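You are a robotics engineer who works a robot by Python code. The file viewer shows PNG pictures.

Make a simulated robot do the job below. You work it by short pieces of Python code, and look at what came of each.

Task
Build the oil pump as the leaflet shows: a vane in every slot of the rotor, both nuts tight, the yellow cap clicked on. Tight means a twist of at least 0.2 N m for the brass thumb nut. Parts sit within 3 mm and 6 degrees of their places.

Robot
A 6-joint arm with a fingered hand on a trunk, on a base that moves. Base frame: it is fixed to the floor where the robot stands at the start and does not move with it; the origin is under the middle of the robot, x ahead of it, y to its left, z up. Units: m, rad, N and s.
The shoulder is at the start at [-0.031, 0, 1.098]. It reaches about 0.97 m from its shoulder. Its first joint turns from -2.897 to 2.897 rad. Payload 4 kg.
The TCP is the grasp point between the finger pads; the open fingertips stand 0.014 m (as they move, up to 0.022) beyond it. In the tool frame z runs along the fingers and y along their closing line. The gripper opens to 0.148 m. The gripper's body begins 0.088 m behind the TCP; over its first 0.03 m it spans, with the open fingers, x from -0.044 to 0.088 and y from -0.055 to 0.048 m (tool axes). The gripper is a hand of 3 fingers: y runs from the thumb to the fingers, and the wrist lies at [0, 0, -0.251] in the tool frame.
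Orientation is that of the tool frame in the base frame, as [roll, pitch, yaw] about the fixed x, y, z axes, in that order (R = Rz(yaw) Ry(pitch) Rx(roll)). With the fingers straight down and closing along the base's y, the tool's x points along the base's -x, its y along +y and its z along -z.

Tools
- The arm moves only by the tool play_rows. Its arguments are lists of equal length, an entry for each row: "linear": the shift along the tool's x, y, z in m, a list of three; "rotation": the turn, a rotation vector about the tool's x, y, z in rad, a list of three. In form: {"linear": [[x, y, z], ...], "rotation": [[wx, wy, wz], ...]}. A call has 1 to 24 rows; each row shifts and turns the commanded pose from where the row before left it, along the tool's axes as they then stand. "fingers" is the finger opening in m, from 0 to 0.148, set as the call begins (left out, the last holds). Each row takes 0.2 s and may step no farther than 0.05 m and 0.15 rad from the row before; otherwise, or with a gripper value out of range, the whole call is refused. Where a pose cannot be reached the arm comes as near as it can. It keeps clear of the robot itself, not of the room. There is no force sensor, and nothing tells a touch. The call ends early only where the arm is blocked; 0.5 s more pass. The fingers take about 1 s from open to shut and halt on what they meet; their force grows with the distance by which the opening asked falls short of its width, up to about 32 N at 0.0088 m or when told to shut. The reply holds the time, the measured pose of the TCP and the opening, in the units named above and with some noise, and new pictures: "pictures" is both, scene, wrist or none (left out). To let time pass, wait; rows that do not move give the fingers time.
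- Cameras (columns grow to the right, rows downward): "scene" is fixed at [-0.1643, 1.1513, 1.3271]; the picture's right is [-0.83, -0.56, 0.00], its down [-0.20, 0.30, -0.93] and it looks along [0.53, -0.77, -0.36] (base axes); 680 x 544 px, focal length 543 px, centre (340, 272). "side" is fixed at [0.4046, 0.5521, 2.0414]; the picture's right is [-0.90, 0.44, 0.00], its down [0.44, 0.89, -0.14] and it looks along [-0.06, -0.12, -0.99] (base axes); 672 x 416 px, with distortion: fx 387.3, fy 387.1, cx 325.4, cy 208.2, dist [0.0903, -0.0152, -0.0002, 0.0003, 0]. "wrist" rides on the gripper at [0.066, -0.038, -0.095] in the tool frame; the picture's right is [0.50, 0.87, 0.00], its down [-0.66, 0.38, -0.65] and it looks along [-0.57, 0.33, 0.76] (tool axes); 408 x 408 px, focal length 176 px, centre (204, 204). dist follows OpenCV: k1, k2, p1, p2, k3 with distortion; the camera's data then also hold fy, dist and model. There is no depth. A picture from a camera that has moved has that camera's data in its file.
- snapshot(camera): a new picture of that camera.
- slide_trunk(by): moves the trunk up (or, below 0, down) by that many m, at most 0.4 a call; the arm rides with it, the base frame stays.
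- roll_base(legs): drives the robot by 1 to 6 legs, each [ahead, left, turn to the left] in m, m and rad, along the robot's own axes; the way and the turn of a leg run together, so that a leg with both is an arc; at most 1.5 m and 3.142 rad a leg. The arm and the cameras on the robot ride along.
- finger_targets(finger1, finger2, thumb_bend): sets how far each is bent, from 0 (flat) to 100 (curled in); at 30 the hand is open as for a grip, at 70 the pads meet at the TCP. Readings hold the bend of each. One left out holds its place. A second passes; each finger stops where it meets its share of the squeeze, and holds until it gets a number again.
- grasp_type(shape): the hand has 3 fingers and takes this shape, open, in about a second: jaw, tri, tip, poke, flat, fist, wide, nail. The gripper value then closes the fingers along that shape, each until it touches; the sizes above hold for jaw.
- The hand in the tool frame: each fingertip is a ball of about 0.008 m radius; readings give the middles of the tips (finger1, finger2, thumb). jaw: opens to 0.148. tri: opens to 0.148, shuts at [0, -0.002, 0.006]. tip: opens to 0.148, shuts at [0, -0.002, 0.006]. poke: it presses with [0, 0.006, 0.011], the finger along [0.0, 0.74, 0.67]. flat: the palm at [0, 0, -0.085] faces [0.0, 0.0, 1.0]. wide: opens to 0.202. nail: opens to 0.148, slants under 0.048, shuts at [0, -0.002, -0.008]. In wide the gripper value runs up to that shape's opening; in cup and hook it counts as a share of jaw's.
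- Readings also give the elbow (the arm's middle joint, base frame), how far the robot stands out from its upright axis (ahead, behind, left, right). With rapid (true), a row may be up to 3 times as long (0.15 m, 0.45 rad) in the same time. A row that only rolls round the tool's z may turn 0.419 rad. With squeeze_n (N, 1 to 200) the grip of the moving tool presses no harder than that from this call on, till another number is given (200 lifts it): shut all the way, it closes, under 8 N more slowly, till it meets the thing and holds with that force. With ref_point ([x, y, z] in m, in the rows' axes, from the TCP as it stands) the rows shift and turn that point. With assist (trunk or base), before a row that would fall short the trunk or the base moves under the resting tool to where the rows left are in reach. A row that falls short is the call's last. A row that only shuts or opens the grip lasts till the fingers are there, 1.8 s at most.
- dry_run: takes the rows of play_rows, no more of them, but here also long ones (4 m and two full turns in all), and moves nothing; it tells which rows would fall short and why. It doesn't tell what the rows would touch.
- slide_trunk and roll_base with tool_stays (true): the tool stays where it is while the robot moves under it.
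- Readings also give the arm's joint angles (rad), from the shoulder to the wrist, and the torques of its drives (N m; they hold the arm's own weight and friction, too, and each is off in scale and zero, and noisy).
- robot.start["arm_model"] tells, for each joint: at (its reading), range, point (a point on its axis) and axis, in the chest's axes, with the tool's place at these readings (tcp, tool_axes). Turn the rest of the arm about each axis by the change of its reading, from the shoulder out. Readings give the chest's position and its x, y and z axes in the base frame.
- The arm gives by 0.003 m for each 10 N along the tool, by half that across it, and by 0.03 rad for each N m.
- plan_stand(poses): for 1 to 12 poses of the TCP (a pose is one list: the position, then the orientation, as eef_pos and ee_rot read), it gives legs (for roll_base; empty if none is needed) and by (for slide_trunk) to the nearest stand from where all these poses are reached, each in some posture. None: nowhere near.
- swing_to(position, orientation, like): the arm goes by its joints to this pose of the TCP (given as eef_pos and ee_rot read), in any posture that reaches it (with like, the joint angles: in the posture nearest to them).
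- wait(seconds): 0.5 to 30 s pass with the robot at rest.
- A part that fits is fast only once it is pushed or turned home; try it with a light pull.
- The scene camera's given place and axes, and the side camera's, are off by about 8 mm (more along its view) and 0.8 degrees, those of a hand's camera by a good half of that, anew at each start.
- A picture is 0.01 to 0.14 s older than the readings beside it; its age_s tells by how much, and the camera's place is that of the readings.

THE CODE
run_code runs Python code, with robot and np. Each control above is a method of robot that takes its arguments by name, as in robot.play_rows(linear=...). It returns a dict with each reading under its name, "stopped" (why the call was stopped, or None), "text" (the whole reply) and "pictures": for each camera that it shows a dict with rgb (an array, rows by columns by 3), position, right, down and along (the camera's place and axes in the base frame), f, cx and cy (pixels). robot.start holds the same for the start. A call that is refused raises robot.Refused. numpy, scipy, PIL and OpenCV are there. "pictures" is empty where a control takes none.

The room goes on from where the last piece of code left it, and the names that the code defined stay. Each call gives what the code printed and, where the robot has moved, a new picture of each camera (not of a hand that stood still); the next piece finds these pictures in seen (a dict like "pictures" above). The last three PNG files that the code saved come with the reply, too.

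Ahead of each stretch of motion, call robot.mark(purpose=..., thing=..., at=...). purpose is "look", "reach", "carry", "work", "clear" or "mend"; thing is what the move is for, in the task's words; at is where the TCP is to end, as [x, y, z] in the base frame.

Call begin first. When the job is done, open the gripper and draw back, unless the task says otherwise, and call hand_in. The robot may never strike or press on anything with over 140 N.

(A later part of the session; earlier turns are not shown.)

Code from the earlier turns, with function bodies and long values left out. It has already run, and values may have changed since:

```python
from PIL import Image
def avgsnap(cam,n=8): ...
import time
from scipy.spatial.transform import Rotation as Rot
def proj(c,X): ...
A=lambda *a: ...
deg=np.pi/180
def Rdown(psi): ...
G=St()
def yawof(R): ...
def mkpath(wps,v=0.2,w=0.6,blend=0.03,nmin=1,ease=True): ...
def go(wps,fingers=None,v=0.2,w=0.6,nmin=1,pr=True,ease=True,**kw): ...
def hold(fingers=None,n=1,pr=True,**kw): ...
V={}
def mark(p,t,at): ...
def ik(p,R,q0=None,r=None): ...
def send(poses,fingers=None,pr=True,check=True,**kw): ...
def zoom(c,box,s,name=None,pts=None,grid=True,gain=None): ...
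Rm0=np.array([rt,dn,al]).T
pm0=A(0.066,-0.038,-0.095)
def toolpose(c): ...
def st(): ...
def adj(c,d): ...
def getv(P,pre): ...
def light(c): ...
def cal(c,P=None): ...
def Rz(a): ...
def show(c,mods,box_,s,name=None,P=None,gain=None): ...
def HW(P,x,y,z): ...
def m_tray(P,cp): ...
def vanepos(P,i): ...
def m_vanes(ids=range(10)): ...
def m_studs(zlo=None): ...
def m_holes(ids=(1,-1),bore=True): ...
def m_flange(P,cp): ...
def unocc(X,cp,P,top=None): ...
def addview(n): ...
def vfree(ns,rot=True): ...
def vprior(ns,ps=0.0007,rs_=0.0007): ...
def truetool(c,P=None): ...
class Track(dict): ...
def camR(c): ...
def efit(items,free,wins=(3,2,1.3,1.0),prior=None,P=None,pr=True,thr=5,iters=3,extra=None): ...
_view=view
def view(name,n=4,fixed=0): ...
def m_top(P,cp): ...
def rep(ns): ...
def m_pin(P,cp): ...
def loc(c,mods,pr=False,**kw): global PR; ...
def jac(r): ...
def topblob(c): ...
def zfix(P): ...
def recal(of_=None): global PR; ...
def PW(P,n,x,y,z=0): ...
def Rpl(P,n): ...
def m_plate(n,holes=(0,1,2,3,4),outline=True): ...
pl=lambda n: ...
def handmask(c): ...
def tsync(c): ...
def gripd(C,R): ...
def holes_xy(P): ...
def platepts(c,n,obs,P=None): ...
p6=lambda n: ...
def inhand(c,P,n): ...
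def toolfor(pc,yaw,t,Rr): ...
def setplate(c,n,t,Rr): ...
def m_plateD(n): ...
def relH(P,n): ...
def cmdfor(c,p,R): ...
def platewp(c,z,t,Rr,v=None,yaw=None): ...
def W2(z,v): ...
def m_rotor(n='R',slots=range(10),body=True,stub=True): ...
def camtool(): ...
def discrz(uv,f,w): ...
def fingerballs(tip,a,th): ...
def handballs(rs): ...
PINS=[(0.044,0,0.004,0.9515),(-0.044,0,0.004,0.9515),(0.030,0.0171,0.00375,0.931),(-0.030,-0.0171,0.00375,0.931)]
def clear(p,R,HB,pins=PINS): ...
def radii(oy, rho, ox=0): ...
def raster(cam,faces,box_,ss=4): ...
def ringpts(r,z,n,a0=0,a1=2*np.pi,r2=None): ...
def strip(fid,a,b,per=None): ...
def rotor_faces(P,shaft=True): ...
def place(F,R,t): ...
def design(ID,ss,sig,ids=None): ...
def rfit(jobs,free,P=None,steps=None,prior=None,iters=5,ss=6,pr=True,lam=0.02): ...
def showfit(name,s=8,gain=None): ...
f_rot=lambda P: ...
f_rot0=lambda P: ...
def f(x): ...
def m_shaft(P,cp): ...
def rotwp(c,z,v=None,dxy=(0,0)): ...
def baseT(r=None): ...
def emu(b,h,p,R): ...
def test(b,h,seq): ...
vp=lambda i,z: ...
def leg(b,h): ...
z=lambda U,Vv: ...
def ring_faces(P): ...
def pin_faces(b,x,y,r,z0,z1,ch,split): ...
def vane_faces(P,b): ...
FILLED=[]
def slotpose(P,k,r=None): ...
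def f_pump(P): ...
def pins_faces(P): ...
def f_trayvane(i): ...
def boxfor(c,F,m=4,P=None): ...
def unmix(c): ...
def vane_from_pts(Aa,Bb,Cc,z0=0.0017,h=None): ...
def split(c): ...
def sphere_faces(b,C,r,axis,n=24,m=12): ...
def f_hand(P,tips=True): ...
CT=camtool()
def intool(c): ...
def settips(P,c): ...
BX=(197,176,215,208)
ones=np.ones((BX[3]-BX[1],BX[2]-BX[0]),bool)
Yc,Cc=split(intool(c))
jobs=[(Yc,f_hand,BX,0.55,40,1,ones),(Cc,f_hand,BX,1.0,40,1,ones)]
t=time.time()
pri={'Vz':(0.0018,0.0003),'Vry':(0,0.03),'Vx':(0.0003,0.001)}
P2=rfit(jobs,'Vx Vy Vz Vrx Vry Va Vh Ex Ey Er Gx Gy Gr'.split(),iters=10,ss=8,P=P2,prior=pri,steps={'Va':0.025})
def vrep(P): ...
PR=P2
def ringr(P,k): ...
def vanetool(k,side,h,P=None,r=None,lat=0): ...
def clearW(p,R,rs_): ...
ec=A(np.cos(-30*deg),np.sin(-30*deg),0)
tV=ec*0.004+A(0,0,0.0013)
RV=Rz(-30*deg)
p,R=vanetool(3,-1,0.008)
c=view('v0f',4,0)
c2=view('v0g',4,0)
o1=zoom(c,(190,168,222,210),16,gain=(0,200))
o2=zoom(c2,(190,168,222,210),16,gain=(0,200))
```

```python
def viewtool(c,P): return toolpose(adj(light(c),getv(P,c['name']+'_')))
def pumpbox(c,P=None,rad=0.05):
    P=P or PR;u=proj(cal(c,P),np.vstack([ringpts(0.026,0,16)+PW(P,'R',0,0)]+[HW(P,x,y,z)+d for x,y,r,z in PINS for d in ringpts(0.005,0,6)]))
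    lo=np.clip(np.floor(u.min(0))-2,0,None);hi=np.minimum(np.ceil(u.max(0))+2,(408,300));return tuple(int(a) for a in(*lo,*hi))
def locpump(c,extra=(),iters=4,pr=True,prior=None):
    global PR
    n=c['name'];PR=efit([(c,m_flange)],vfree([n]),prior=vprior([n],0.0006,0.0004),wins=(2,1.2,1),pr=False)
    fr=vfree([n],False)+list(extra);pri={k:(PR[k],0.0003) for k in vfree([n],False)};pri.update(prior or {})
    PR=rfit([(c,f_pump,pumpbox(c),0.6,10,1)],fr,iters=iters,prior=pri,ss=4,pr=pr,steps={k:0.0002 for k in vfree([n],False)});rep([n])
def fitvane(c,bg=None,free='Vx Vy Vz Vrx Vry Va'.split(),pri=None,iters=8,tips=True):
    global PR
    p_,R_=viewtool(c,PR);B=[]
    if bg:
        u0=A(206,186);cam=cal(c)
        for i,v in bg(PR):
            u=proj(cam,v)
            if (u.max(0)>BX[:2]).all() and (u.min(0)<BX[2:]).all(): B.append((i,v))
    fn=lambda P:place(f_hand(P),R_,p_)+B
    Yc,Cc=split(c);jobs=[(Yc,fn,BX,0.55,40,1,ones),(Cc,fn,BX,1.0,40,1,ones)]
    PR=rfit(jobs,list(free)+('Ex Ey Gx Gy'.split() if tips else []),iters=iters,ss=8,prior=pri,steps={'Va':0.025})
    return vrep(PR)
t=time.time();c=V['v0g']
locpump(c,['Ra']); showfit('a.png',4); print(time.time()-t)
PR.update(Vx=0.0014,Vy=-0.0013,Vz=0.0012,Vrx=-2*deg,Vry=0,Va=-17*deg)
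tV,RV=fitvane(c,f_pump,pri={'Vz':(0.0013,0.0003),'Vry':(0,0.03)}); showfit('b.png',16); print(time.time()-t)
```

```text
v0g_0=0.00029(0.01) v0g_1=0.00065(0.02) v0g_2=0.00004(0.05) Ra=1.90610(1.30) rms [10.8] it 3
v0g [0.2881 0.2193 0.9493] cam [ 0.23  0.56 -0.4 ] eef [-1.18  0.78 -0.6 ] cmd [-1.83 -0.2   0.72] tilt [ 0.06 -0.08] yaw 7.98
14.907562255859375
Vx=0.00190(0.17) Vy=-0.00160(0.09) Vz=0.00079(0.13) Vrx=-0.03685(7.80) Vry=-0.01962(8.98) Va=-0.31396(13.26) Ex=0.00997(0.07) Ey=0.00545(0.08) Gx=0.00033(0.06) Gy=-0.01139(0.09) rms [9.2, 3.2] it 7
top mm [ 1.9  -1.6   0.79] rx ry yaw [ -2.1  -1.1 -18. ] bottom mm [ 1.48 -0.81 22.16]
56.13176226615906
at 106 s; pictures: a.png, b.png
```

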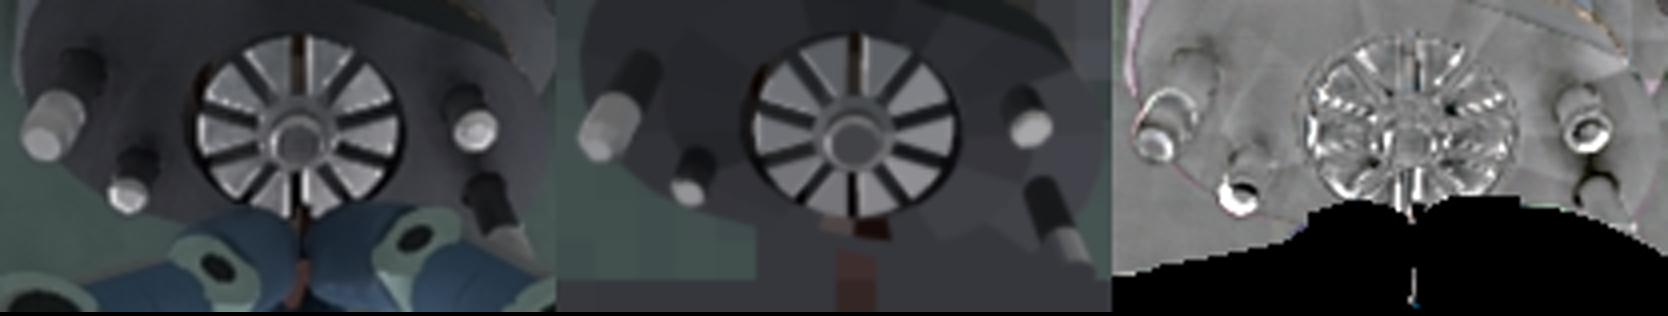

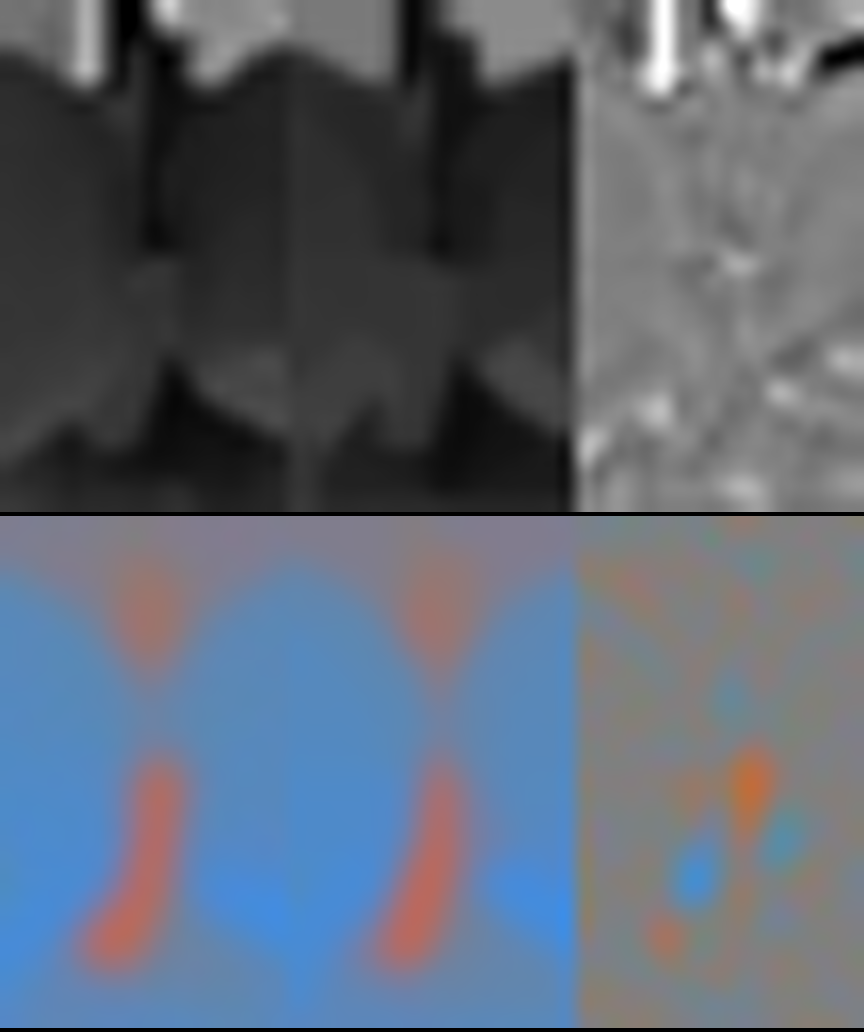

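```python
def relslot(c,k,P=None):
    P=P or PR;p_,R_=viewtool(c,P);R=Rot.from_rotvec([P['Vrx'],P['Vry'],0]).as_matrix()@Rz(P['Va']);t=A(P['Vx'],P['Vy'],P['Vz'])
    Rs=Rpl(P,'R')@Rz(k*np.pi/5);o=[Rs.T@(p_+R_@(t+R@A(s*P['Vw'],0,z))-PW(P,'R',0,0))*1000 for z in(P['Vh'],0) for s in(1,-1)]
    print(f"slot {k} (r 9.1..{ringr(P,k)*1000:.1f}): lower corners",o[0].round(2),o[1].round(2),'upper',o[2].round(2),o[3].round(2));return o
relslot(c,3)
go([cmdfor(c,*vanetool(3,-1,0.0025))],v=0.02,w=0.3); st()
c=view('v0h',6,0); locpump(c,['Ra'])
tV,RV=fitvane(c,f_pump,pri={'Vz':(0.0010,0.0002),'Vry':(0,0.02)},iters=5); showfit('b.png',12); relslot(c,3)
zoom(c,(190,165,222,210),16,'a.png',gain=(0,200))
```

```text
slot 3 (r 9.1..21.2): lower corners [11.6   1.72  8.33] [22.79 -0.51  8.67] upper [10.85  1.2  29.7 ] [22.04 -1.03 30.04]
t=107.3 pos=[0.2884 0.2194 0.9414] yaw=18.96 meas-cmd(mm)=[ 0.79 -0.24 -2.54] rot(deg)=[0.22 0.12 0.28] open=0.0056 j=[0.457, 0.105, 0.0, 2.279, 0.195, 0.627, 0.97] stop=None
  cam-tool [0.2893 0.2198 0.9435] yaw 18.89 tilt [0.35 2.63] true-cmd mm [ 1.67  0.14 -0.49] deg [0.25 0.21 0.21] tips [[0.0079, 0.0048, 0.005], [-0.0098, 0.0043, 0.0048], [-0.0002, -0.0094, 0.005]] tq [0.67, -9.84, 0.57, -3.87, -0.05, -0.3, -0.17]
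v0h_0=-0.00022(0.02) v0h_1=-0.00039(0.02) v0h_2=0.00053(0.06) Ra=1.90552(1.64) rms [11.4] it 3
v0h [0.2891 0.2199 0.9428] cam [ 0.2  -0.14  0.66] eef [-0.68 -0.52 -1.4 ] cmd [-1.47 -0.28  1.14] tilt [0.35 2.63] yaw 18.89
Vx=0.00232(0.12) Vy=-0.00163(0.08) Vz=0.00058(0.11) Vrx=-0.02044(9.11) Vry=-0.01417(13.06) Va=-0.29673(13.23) Ex=0.01013(0.09) Ey=0.00550(0.05) Gx=0.00009(0.07) Gy=-0.01071(0.07) rms [7.9, 2.6] it 4
top mm [ 2.32 -1.63  0.58] rx ry yaw [ -1.2  -0.8 -17. ] bottom mm [ 2.02 -1.19 21.96]
slot 3 (r 9.1..21.2): lower corners [ 9.   -0.4   2.38] [20.42 -0.65  2.24] upper [ 9.28 -0.01 23.76] [20.7  -0.27 23.62]
at 107 s; pictures: scene, wrist, side, b.png, a.png
```

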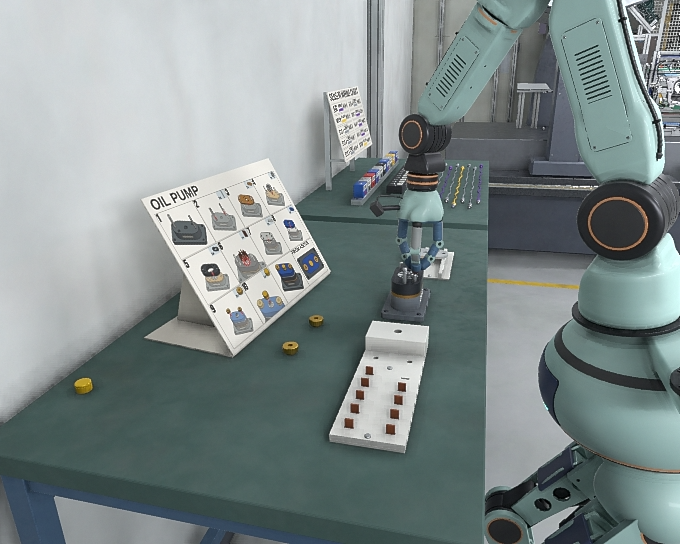

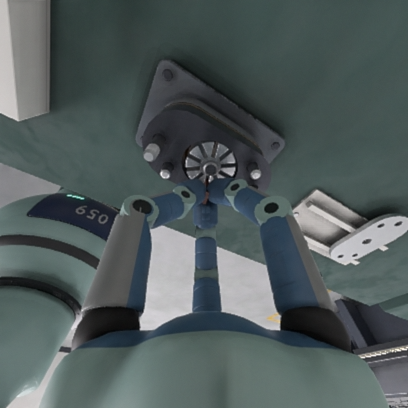

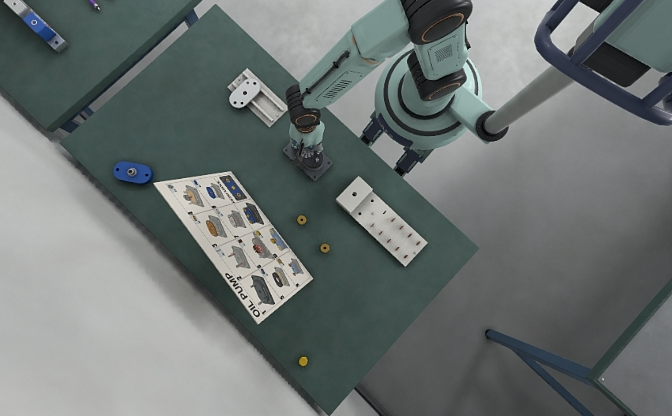

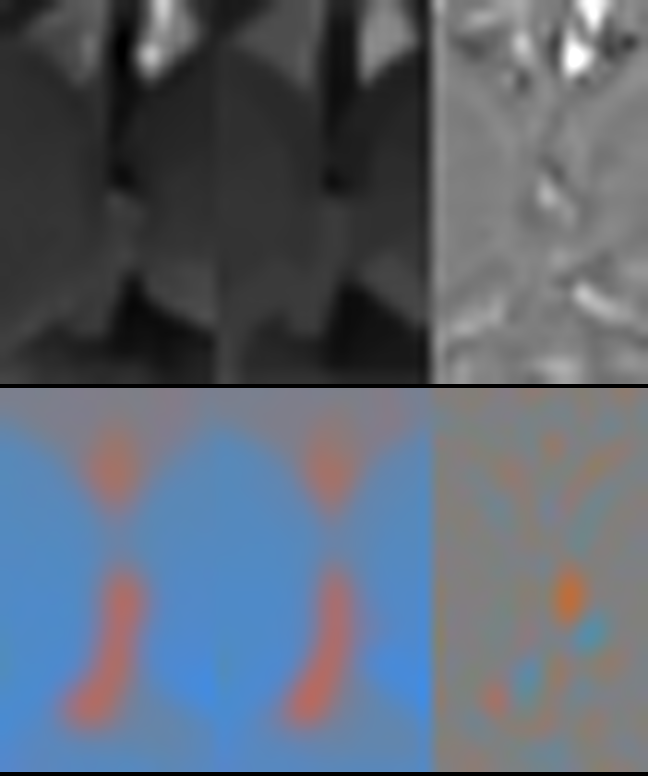

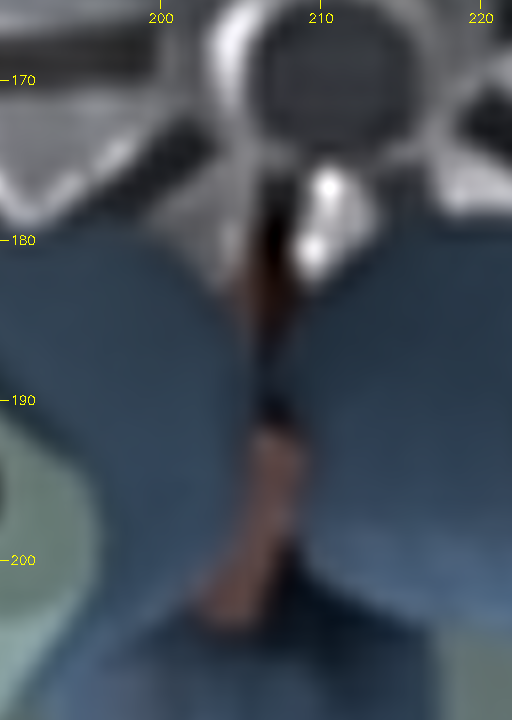

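```python
mark('work','first vane',G.p+A(0,0,-0.011))
Rs=slotpose(PR,3)[1]; q0=G.p+Rs@A(0.00015,0.00035,0)
go([(q0+A(0,0,-0.0012),None,0.006),(q0+A(0,0,-0.0048),None,0.01)],ease=False); st()
c=view('v0i',6,0); locpump(c,['Ra'])
tV,RV=fitvane(c,f_pump,pri={'Vz':(0.0010,0.0004),'Vry':(0,0.04)},iters=4); relslot(c,3)
Image.fromarray(np.hstack([zoom(V[n],(190,165,222,210),16,gain=(0,200)) for n in('v0h','v0i')])).save('a.png')
```

```text
t=108.4 pos=[0.2881 0.2198 0.9379] yaw=18.85 meas-cmd(mm)=[ 0.39  0.53 -1.24] rot(deg)=[0.22 0.12 0.17] open=0.0044 j=[0.459, 0.117, 0.0, 2.281, 0.199, 0.614, 0.965] stop=None
  cam-tool [0.2898 0.2184 0.939 ] yaw 18.90 tilt [0.25 2.65] true-cmd mm [ 2.11 -0.86 -0.12] deg [0.27 0.31 0.22] tips [[0.0063, 0.0032, 0.0049], [-0.0069, 0.0023, 0.0045], [-0.0005, -0.0061, 0.0039]] tq [0.29, -10.41, 0.63, -3.58, -0.11, -0.25, -0.15]
v0i_0=-0.00039(0.02) v0i_1=-0.00058(0.02) v0i_2=0.00001(0.06) Ra=1.90372(1.35) rms [12.0] it 3
v0i [0.2898 0.219  0.9387] cam [ 0.01 -0.61  0.36] eef [-1.71  0.78 -0.76] cmd [-2.1   0.26  0.48] tilt [0.25 2.66] yaw 18.9
Vx=0.00177(0.29) Vy=-0.00106(0.24) Vz=0.00075(0.16) Vrx=-0.01345(21.72) Vry=-0.03995(20.33) Va=-0.37253(31.81) Ex=0.00915(0.13) Ey=0.00531(0.10) Gx=-0.00013(0.09) Gy=-0.01019(0.12) rms [7.3, 2.5] it 3
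top mm [ 1.77 -1.06  0.75] rx ry yaw [ -0.8  -2.3 -21.3] bottom mm [ 0.91 -0.77 22.12]
slot 3 (r 9.1..21.2): lower corners [10.18  0.35 -2.08] [21.59  1.   -1.98] upper [ 9.95  1.08 19.3 ] [21.36  1.72 19.4 ]
at 108 s; pictures: scene, wrist, side, a.png
```

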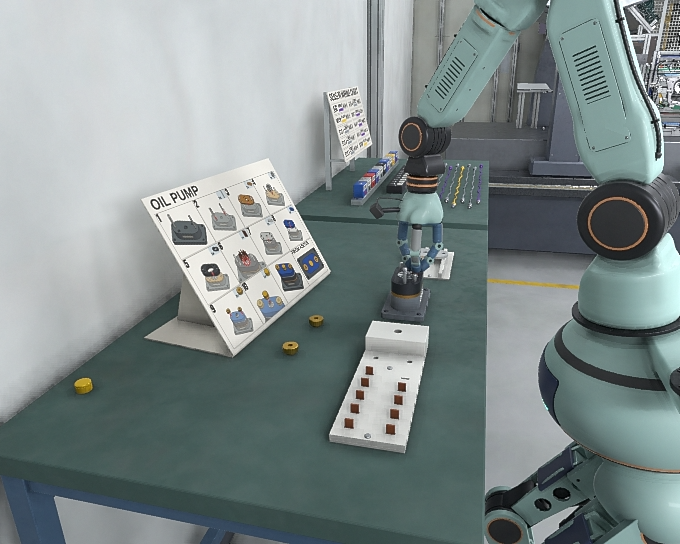

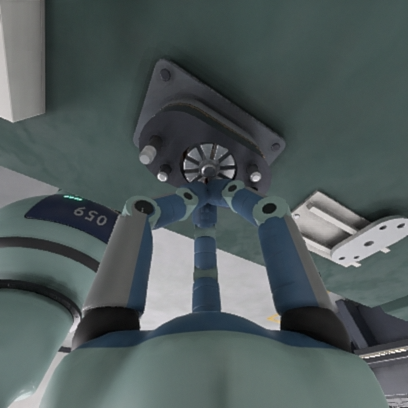

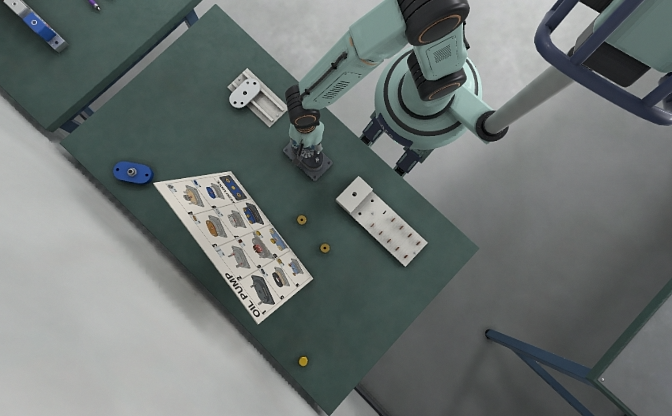

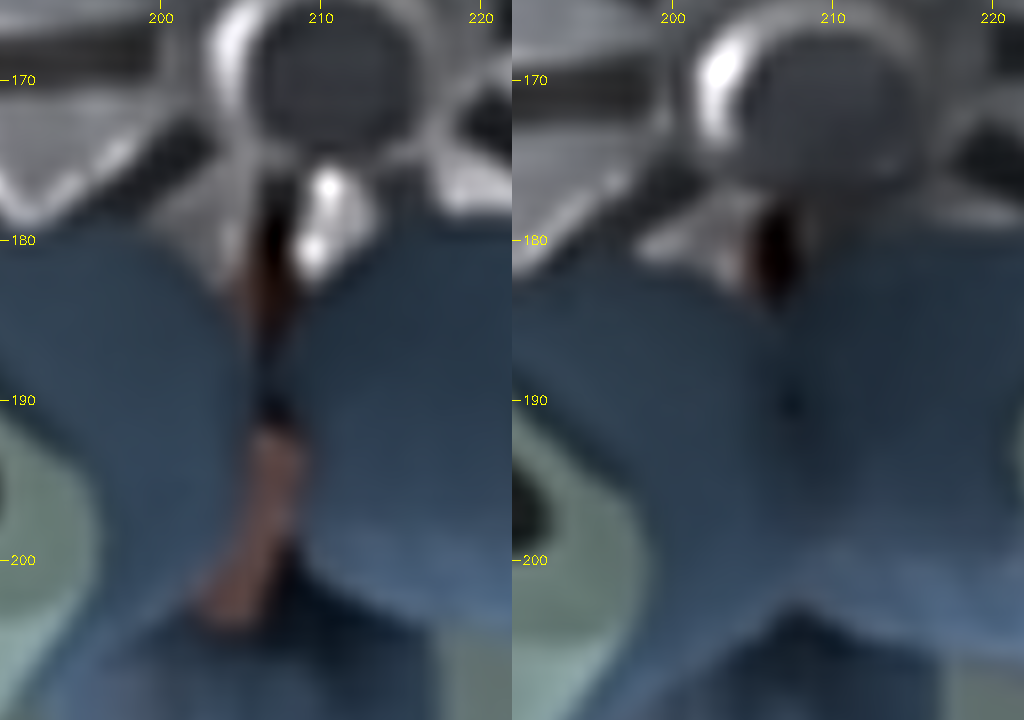

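```python
print(G.r['text'])
S1=avgsnap('scene',8)
Image.fromarray(np.hstack([zoom(V['v0e']['S'],(398,255,428,285),18,gain=(0,170)),zoom(S1,(398,255,428,285),18,gain=(0,170))])).save('a.png')
U=unmix(V['v0i']);U0=unmix(V['v0h'])
Image.fromarray(np.hstack([zoom({'f32':np.repeat(u[...,0:1],3,2)},(190,165,222,210),14,gain=(-30,80)) for u in(U0,U)])).save('b.png')
```

```text
clock: 108.4
eef_pos: [0.2881, 0.2198, 0.9379]
ee_rot: [-3.101, -0.022, 0.329]
opening: 0.0044
shape: jaw
bend: [71.0, 71.0, 69.0]
fingertips: [[0.0063, 0.0032, 0.0049], [-0.0069, 0.0023, 0.0045], [-0.0005, -0.0061, 0.0039]]
joint angles: [0.459, 0.117, 0.0, 2.281, 0.199, 0.614, 0.965]
joint torques: [0.29, -10.41, 0.63, -3.58, -0.11, -0.25, -0.15]
elbow: [0.0631, 0.2526, 1.4524]
joints allow a turn about the tool's z of: [1.92, -4.014]
trunk travel left (down, up): [-0.25, 0.067]
robot x, y, heading: [-0.0403, 0.2546, 0.341]
stands out: [0.392, 0.293, 0.337, 0.26]
chest position: [-0.0991, 0.2326, 1.1024]
chest axes: [[0.9308, 0.3314, -0.1541], [-0.3354, 0.9421, 0.0], [0.1452, 0.0517, 0.9881]]
at 108 s; pictures: a.png, b.png
```

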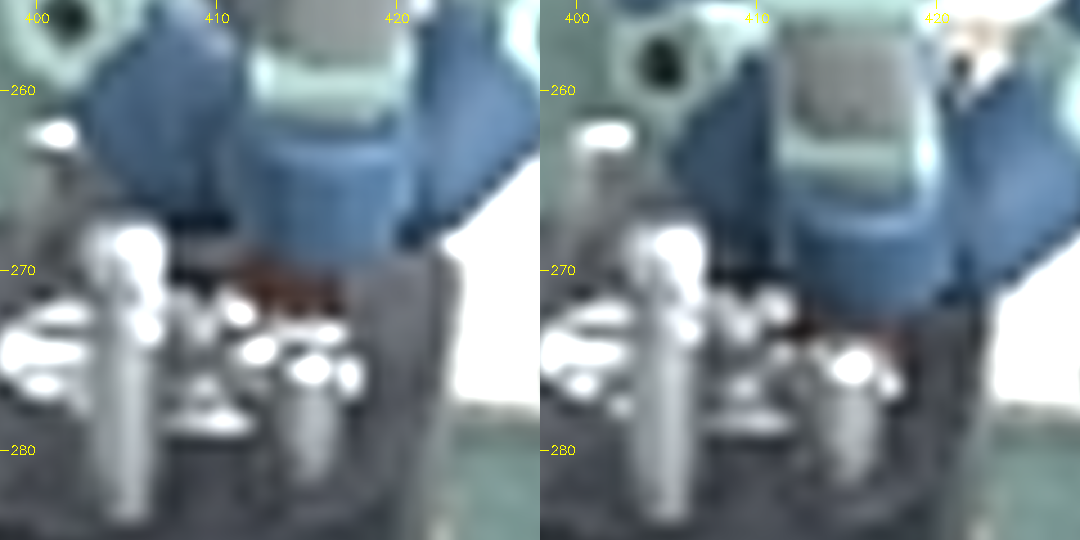

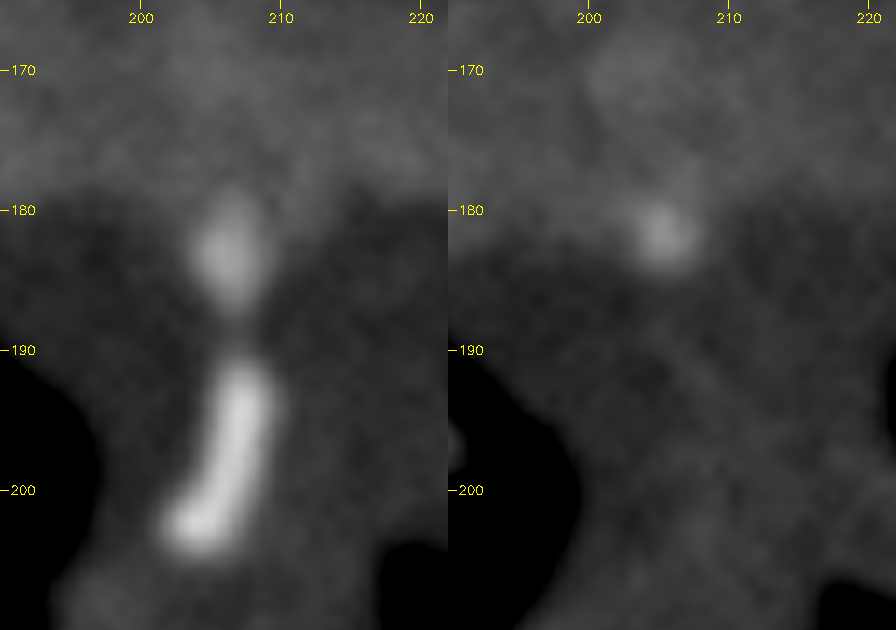

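```python
go([(G.p+A(0,0,-0.0045)+Rs@A(-0.0002,-0.0003,0),None,0.012)],ease=False); st()
c=view('v0j',6,6); locpump(c,['Ra'])
Image.fromarray(np.hstack([zoom(c,(190,165,222,210),14,gain=(0,200)),zoom(c['S'],(398,255,428,285),21,gain=(0,170))])).save('a.png')
```

```text
t=109.3 pos=[0.2868 0.2192 0.9334] yaw=18.74 meas-cmd(mm)=[-0.88 -0.43 -1.24] rot(deg)=[0.2  0.18 0.05] open=0.0021 j=[0.457, 0.124, 0.0, 2.286, 0.201, 0.6, 0.965] stop=None
  cam-tool [0.2882 0.2183 0.9337] yaw 18.83 tilt [0.35 2.56] true-cmd mm [ 0.52 -1.3  -0.92] deg [0.18 0.21 0.14] tips [[0.0053, 0.0038, 0.0037], [-0.0035, 0.0017, 0.0032], [-0.0007, -0.0052, 0.0048]] tq [-0.06, -10.42, 0.67, -3.48, -0.01, -0.18, -0.13]
v0j_0=-0.00019(0.01) v0j_1=-0.00067(0.02) v0j_2=-0.00118(0.06) Ra=1.91063(1.63) rms [11.1] it 3
v0j [0.2889 0.2194 0.9342] cam [-0.7  -1.08 -0.5 ] eef [-2.11 -0.21 -0.82] cmd [-1.22  0.23  0.42] tilt [0.35 2.57] yaw 18.82
at 109 s; pictures: scene, wrist, side, a.png
```

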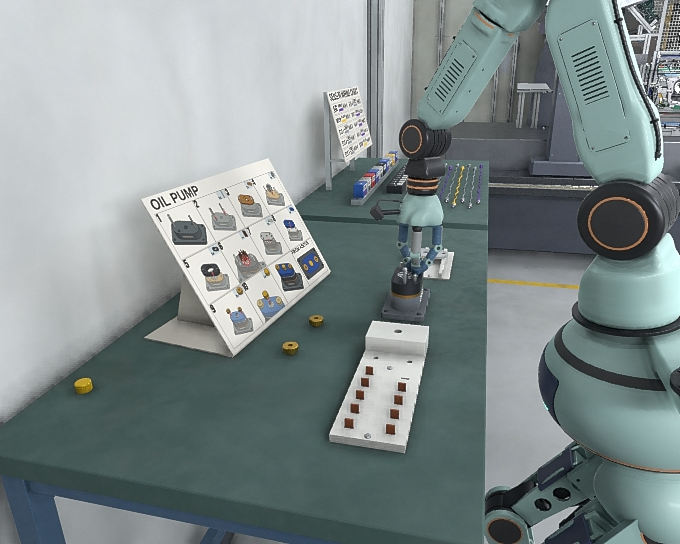

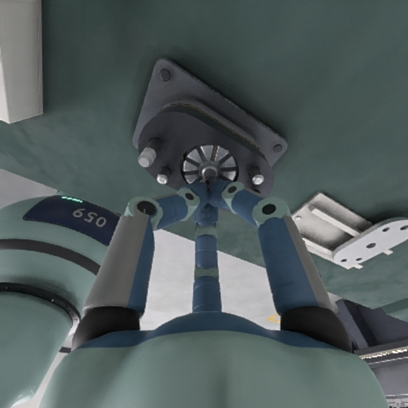

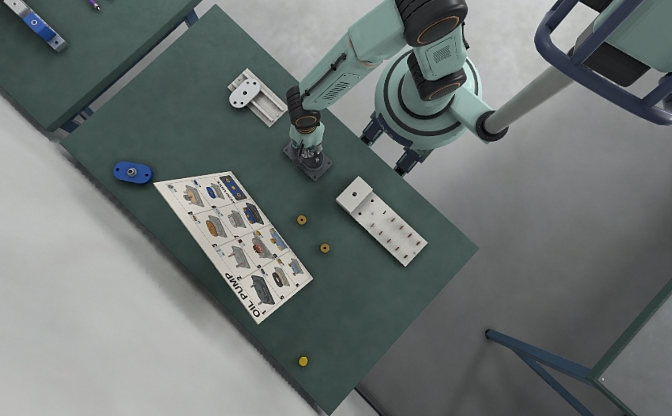

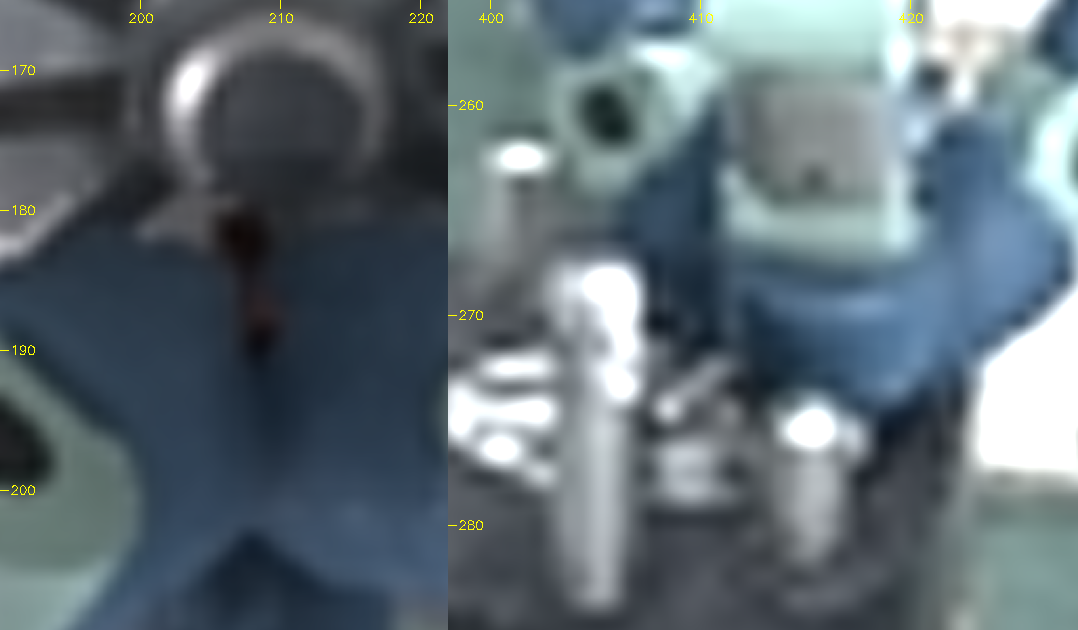

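```python
import inspect
print(G.p,yawof(G.R)/deg)
for r in (0.010,0.014,0.018): print(r,clearW(G.p,G.R,[r,r,r]))
mark('clear','first vane',G.p+A(0,0,0.02))
hold(fingers=0.014)
st()
c=view('w60',n=4)
zoom(c,(140,130,270,260),7,'a.png')
```

```text
[0.2877 0.2196 0.9346] 18.68879125415546
0.01 0.007776413178769663
0.014 0.0054678153455863954
0.018 0.002118772345982246
t=110.3 pos=[0.2868 0.2196 0.9336] yaw=18.85 meas-cmd(mm)=[-0.88 -0.03 -1.04] rot(deg)=[0.28 0.14 0.17] open=0.0132 j=[0.456, 0.124, 0.0, 2.286, 0.202, 0.602, 0.965] stop=None
  cam-tool [0.2882 0.2186 0.9339] yaw 18.85 tilt [0.35 2.59] true-cmd mm [ 0.54 -0.99 -0.74] deg [0.2  0.22 0.17] tips [[0.0128, 0.0086, 0.0063], [-0.0126, 0.0069, 0.0064], [-0.0001, -0.0148, 0.0063]] tq [0.55, -9.74, 0.6, -3.72, -0.05, -0.35, -0.2]
at 110 s; pictures: scene, wrist, side, a.png
```

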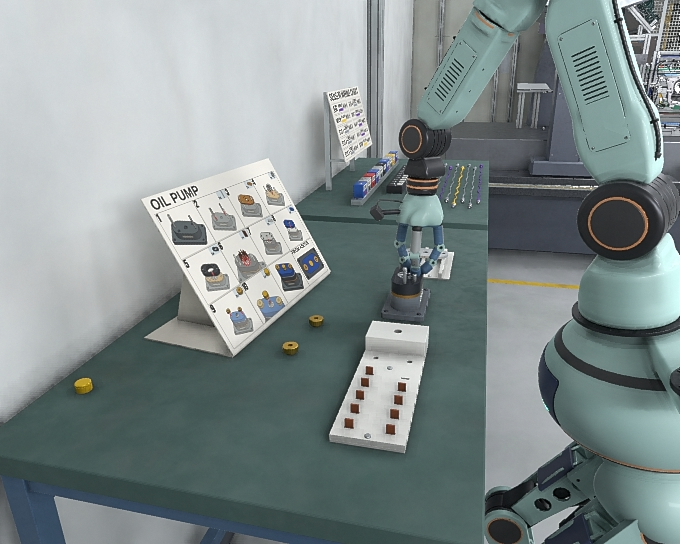

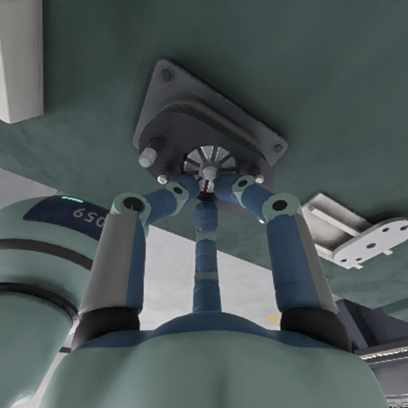

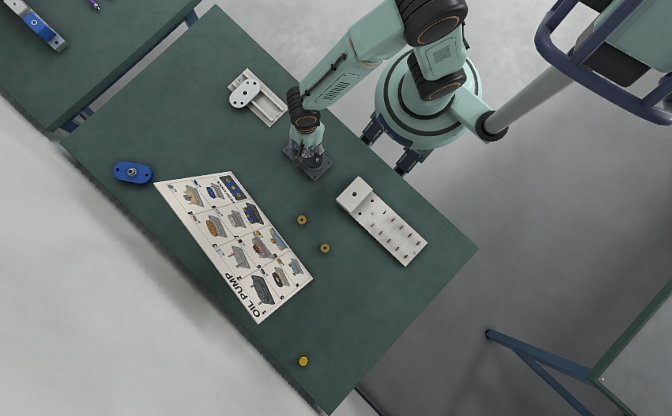

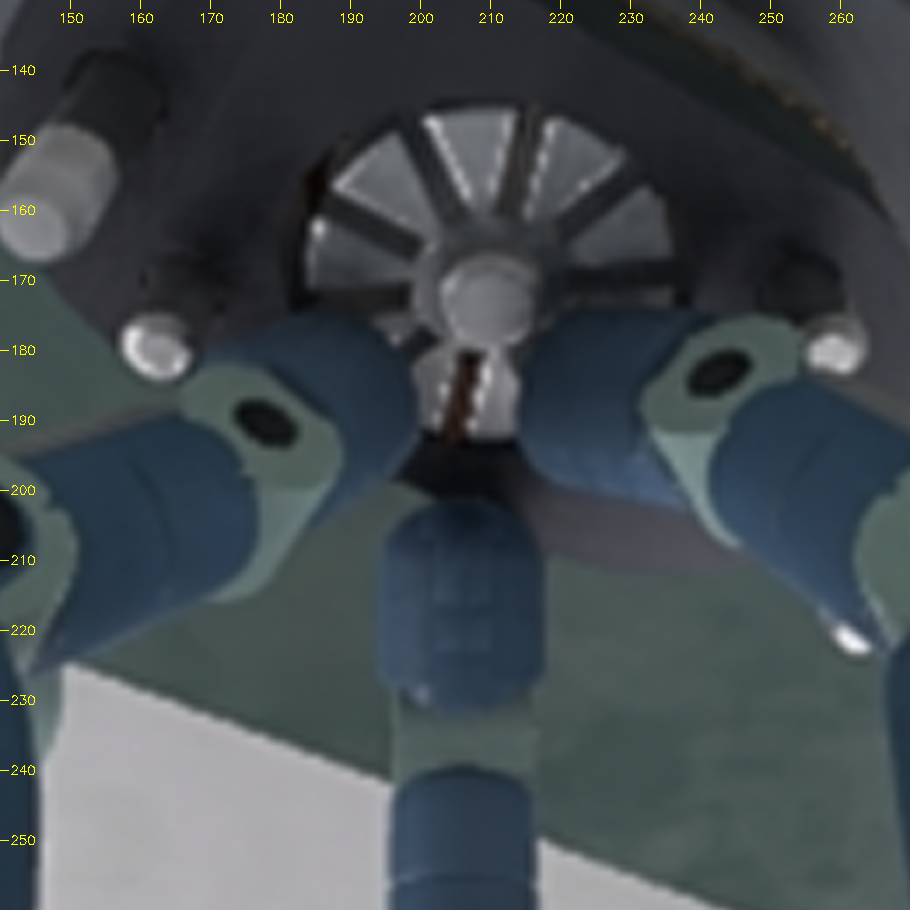

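```python
FILLED.append(3)
print({k:v for k,v in G.r.items() if k not in('pictures','text')})
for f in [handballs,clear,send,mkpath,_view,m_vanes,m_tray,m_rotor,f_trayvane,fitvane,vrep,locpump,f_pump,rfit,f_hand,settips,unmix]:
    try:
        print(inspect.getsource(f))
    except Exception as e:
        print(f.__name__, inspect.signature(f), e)
print(PINS)
print({k:round(v,5) for k,v in PR.items() if '_' not in k})
```

```text
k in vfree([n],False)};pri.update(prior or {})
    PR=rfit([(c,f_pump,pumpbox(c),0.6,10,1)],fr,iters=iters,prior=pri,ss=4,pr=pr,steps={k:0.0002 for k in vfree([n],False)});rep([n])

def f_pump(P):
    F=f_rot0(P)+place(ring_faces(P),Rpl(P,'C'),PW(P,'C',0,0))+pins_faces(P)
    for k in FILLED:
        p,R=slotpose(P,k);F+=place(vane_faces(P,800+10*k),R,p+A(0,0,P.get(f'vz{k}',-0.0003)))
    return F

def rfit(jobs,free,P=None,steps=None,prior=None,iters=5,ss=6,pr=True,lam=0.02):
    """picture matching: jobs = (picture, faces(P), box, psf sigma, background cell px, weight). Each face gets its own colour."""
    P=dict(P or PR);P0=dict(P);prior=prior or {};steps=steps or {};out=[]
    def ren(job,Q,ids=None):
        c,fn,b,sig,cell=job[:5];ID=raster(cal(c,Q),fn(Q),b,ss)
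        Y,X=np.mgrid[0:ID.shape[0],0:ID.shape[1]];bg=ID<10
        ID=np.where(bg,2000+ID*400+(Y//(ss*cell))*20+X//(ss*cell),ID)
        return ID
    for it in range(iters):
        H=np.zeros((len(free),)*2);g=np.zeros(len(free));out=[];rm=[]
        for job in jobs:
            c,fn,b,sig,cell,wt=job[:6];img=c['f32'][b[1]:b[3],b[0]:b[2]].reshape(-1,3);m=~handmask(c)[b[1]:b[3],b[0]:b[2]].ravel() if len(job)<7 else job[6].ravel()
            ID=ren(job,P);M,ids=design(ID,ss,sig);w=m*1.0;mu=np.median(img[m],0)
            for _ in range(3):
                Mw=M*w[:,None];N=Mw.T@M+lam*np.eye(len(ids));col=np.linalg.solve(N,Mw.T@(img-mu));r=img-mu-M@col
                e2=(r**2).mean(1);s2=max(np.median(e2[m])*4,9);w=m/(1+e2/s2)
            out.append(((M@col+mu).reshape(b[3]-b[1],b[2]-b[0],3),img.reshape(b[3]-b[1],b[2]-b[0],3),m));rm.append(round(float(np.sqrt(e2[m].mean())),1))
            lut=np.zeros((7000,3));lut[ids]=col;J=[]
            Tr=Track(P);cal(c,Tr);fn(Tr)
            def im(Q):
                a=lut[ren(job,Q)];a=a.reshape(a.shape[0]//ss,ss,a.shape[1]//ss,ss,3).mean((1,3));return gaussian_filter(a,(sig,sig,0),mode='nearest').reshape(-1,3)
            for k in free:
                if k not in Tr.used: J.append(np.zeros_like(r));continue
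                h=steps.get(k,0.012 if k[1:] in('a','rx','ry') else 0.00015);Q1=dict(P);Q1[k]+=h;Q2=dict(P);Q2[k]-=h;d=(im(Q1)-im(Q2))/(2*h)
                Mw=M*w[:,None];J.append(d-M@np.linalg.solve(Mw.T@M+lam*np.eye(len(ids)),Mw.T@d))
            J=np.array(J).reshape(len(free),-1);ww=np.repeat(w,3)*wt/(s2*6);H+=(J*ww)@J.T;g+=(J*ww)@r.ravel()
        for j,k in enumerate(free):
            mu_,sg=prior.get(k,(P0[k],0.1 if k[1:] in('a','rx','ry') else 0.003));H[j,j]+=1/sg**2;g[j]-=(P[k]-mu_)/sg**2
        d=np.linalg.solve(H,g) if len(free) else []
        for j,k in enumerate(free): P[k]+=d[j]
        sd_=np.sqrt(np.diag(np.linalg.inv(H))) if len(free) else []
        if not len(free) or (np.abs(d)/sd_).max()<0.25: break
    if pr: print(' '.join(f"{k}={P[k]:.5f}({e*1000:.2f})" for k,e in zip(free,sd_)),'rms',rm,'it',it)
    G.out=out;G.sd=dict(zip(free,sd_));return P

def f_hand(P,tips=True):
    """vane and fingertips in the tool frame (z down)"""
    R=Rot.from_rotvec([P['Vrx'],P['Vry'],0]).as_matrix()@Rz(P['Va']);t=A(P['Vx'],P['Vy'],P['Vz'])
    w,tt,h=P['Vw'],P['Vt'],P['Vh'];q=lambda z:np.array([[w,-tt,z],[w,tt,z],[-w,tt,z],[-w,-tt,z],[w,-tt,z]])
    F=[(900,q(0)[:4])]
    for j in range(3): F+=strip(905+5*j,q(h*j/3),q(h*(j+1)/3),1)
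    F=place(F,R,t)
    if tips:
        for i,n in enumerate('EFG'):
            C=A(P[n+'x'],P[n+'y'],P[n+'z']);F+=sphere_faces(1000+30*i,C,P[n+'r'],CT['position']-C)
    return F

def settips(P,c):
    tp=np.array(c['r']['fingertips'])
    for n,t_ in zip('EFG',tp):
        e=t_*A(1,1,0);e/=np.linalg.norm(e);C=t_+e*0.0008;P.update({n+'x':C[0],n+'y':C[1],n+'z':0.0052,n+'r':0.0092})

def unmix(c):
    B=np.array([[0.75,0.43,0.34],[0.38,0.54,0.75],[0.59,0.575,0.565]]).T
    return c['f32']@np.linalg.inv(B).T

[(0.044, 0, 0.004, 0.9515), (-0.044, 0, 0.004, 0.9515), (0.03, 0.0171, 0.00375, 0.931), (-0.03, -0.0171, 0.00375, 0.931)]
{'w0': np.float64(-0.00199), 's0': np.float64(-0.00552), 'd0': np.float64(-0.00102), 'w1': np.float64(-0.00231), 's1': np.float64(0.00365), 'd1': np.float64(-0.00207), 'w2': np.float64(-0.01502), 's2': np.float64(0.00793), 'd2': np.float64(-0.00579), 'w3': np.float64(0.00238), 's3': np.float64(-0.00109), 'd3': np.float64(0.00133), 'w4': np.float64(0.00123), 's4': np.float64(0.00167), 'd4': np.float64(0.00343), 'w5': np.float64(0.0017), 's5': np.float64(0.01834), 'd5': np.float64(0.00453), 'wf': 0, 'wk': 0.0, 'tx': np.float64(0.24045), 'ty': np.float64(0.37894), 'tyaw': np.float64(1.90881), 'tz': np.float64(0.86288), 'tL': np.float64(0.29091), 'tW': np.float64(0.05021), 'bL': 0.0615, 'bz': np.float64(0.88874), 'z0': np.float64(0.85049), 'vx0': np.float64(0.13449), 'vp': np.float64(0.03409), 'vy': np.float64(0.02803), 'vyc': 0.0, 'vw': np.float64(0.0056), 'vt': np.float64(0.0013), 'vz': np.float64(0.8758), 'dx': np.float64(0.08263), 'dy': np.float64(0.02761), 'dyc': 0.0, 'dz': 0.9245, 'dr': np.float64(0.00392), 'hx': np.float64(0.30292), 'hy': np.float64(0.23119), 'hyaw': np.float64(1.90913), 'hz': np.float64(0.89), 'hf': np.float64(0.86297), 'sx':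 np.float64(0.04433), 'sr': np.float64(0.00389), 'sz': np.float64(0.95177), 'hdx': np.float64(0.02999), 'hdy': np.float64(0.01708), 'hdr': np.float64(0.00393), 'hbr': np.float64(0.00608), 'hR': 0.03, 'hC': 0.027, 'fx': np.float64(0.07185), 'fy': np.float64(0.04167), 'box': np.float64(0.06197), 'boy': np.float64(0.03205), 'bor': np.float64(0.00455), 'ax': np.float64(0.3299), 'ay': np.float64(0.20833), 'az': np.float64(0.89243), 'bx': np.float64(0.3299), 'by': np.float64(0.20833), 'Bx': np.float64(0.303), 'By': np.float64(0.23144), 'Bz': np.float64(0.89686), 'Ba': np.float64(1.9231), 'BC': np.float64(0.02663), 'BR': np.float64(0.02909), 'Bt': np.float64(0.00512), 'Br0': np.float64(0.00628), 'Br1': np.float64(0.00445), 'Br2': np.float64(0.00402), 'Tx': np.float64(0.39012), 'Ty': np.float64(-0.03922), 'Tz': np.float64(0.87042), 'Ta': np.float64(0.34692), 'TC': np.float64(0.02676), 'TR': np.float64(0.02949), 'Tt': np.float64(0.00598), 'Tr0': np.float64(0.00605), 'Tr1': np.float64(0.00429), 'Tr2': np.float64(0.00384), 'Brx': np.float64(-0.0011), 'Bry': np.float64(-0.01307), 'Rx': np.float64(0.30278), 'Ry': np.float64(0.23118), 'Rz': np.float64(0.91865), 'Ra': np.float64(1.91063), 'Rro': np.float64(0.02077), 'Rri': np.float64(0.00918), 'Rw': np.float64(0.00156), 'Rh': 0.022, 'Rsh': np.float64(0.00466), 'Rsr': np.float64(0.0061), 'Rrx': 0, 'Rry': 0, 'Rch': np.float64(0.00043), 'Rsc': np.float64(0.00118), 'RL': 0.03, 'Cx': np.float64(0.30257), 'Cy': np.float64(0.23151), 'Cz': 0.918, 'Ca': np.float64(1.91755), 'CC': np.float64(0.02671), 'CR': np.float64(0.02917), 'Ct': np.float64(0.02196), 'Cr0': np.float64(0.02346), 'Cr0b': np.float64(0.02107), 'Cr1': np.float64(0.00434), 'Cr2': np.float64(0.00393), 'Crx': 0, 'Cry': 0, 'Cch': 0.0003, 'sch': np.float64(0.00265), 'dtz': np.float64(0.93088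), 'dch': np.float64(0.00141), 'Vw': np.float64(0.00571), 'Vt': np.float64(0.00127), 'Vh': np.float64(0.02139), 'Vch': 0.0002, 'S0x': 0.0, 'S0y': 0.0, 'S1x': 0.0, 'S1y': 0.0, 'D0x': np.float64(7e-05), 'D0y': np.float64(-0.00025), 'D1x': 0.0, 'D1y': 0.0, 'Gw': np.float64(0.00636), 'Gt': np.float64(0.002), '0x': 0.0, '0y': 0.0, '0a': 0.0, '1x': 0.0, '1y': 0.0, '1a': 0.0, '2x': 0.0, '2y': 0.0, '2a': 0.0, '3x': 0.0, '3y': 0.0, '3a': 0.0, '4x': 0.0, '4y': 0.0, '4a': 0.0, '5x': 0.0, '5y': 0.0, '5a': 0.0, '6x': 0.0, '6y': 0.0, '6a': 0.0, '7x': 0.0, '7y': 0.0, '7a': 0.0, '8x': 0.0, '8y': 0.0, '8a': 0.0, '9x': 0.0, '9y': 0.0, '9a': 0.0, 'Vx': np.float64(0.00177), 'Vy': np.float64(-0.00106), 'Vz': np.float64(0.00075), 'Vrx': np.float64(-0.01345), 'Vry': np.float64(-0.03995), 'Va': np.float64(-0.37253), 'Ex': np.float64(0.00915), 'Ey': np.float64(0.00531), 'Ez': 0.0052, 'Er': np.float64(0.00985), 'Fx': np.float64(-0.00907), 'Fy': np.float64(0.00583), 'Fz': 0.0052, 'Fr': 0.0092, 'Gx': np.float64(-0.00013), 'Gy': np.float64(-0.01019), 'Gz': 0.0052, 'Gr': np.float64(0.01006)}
at 110 s; pictures: none, as the robot has not moved
```

```python
cd=A(np.cos(-30*deg),np.sin(-30*deg),0)
tV=cd*0.0048+A(0,0,0.0027); RV=Rz(-30*deg)
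for k in range(10):
    for side in(-1,1):
        p,R=vanetool(k,side,-0.007)
        print(k,side,'yaw',round(yawof(R)/deg,1),'clear',[round(clearW(p,R,[r,r2,r])*1000,1) for r,r2 in((0.0105,0.082),(0.0148,0.082),(0.0148,0.06))],p.round(4))
```

```text
0 -1 yaw -100.5 clear [np.float64(4.0), np.float64(5.0), np.float64(5.0)] [0.296  0.2505 0.9357]
0 1 yaw 79.5 clear [np.float64(0.8), np.float64(-2.0), np.float64(-6.7)] [0.2992 0.2415 0.9357]
1 -1 yaw -64.5 clear [np.float64(7.8), np.float64(11.1), np.float64(11.1)] [0.2859 0.2428 0.9357]
1 1 yaw 115.5 clear [np.float64(-4.8), np.float64(-5.4), np.float64(-5.4)] [0.2938 0.2374 0.9357]
2 -1 yaw -28.5 clear [np.float64(4.1), np.float64(3.5), np.float64(3.5)] [0.2827 0.2307 0.9357]
2 1 yaw 151.5 clear [np.float64(-1.6), np.float64(-4.2), np.float64(-4.2)] [0.2923 0.2309 0.9357]
3 -1 yaw 7.5 clear [np.float64(3.5), np.float64(2.3), np.float64(2.3)] [0.2869 0.219  0.9357]
3 1 yaw -172.5 clear [np.float64(7.6), np.float64(6.4), np.float64(6.4)] [0.2946 0.2249 0.9357]
4 -1 yaw 43.5 clear [np.float64(3.5), np.float64(1.5), np.float64(1.5)] [0.297  0.2115 0.9357]
4 1 yaw -136.5 clear [np.float64(-1.3), np.float64(-2.8), np.float64(-2.8)] [0.2997 0.2207 0.9357]
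5 -1 yaw 79.5 clear [np.float64(4.2), np.float64(5.1), np.float64(5.1)] [0.3096 0.2119 0.9357]
5 1 yaw -100.5 clear [np.float64(0.9), np.float64(-1.8), np.float64(-6.7)] [0.3064 0.2209 0.9357]
6 -1 yaw 115.5 clear [np.float64(8.1), np.float64(11.4), np.float64(11.4)] [0.3196 0.2196 0.9357]
6 1 yaw -64.5 clear [np.float64(-4.5), np.float64(-5.0), np.float64(-5.0)] [0.3117 0.225  0.9357]
7 -1 yaw 151.5 clear [np.float64(4.4), np.float64(3.9), np.float64(3.9)] [0.3227 0.2317 0.9357]
7 1 yaw -28.5 clear [np.float64(-1.5), np.float64(-4.0), np.float64(-4.0)] [0.3131 0.2314 0.9357]
8 -1 yaw -172.5 clear [np.float64(3.5), np.float64(2.3), np.float64(2.3)] [0.3187 0.2433 0.9357]
8 1 yaw 7.5 clear [np.float64(7.4), np.float64(6.2), np.float64(6.2)] [0.311  0.2375 0.9357]
9 -1 yaw -136.5 clear [np.float64(3.3), np.float64(1.3), np.float64(1.3)] [0.3086 0.2508 0.9357]
9 1 yaw 43.5 clear [np.float64(-1.2), np.float64(-2.8), np.float64(-2.8)] [0.3059 0.2416 0.9357]
at 110 s; pictures: none, as the robot has not moved
```

```python
def pickpose(i,yaw,z=0.8785,off=0.0047):
    R=Rdown(yaw);p=vanepos(PR,i).copy();p[2]=z
    return p-R@cd*off,R
yA=PR['tyaw']-120*deg; yB=PR['tyaw']+60*deg
print(yA/deg,yB/deg)
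for i in range(1,10):
    p,R=pickpose(i,yA if i<6 else yB);q0=np.array(G.r['joint angles']);q0[6]=2.5 if i<6 else -0.3
    print(i,p,ik(p,R,q0)[0].round(2))
p,R=pickpose(1,yA)
mark('reach','second vane',p)
go([(G.p+A(0,0,0.02),None,0.1),(A(G.p[0],G.p[1],0.985),None),(A(p[0],p[1]-0.02,0.975),R),(A(p[0],p[1],0.905),R)],squeeze_n=4)
r=robot.finger_targets(finger2=30);G.r=r
print(r['bend'],r['fingertips'],r['opening'])
st()
c=view('w61',n=4)
print(loc(c,[m_tray,m_vanes(range(1,10))]))
show(c,[m_tray,m_vanes(range(1,10))],(100,80,320,260),4.5,'a.png')
```

```text
-10.633125692860139 169.36687430713985
1 [0.2179 0.5136 0.8785] [-0.42  0.32  0.    2.19 -0.13  0.49  2.63]
2 [0.1537 0.5271 0.8785] [-0.57  0.28  0.    2.3  -0.2   0.44  2.84]
3 [0.2066 0.5457 0.8785] [-0.5   0.35  0.    2.14 -0.15  0.52  2.72]
4 [0.1424 0.5593 0.8785] [-0.65  0.31  0.    2.24 -0.21  0.47  2.92]
5 [0.1953 0.5779 0.8785] [-0.57  0.38  0.    2.09 -0.16  0.55  2.8 ]
6 [0.1399 0.5946 0.8785] [-0.7   0.36  0.    2.15 -0.2   0.52 -0.17]
7 [0.1928 0.6131 0.8785] [-0.62  0.43  0.    1.99 -0.16  0.6  -0.29]
8 [0.1286 0.6267 0.8785] [-0.76  0.41  0.    2.07 -0.2   0.56 -0.12]
9 [0.1815 0.6453 0.8785] [-0.68  0.47  0.    1.92 -0.16  0.63 -0.24]
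t=113.3 pos=[0.219  0.513  0.9038] yaw=-10.37 meas-cmd(mm)=[ 1.13 -0.56 -1.2 ] rot(deg)=[-0.22  0.27  0.26] open=0.0135 j=[-0.428, 0.262, 0.0, 2.18, -0.117, 0.567, 2.616] stop=None
[66.0, 59.0, 66.0] [[0.0128, 0.0086, 0.0063], [-0.0233, 0.0128, 0.0088], [-0.0001, -0.0148, 0.0063]] 0.0116
  cam-tool [0.22   0.5127 0.9044] yaw -10.47 tilt [-0.19  0.01] true-cmd mm [ 2.11 -0.83 -0.56] deg [0.01 0.19 0.17] tips [[0.0128, 0.0086, 0.0063], [-0.0233, 0.0128, 0.0088], [-0.0001, -0.0148, 0.0063]] tq [-1.16, -12.34, 0.77, -3.55, -0.16, -0.29, -0.16]
w61 [0.2188 0.5137 0.905 ] cam [ 1.18 -0.98 -0.56] eef [ 0.21 -1.11 -0.99] cmd [-0.92 -0.15  0.01] tilt [-0.2 -0. ] yaw -10.41
(array([0.2188, 0.5137, 0.905 ]), array([[ 0.9835, -0.1808, -0.0035],
       [-0.1808, -0.9835, -0.    ],
       [-0.0034,  0.0007, -1.    ]]))
at 115 s; pictures: scene, wrist, side, a.png
```

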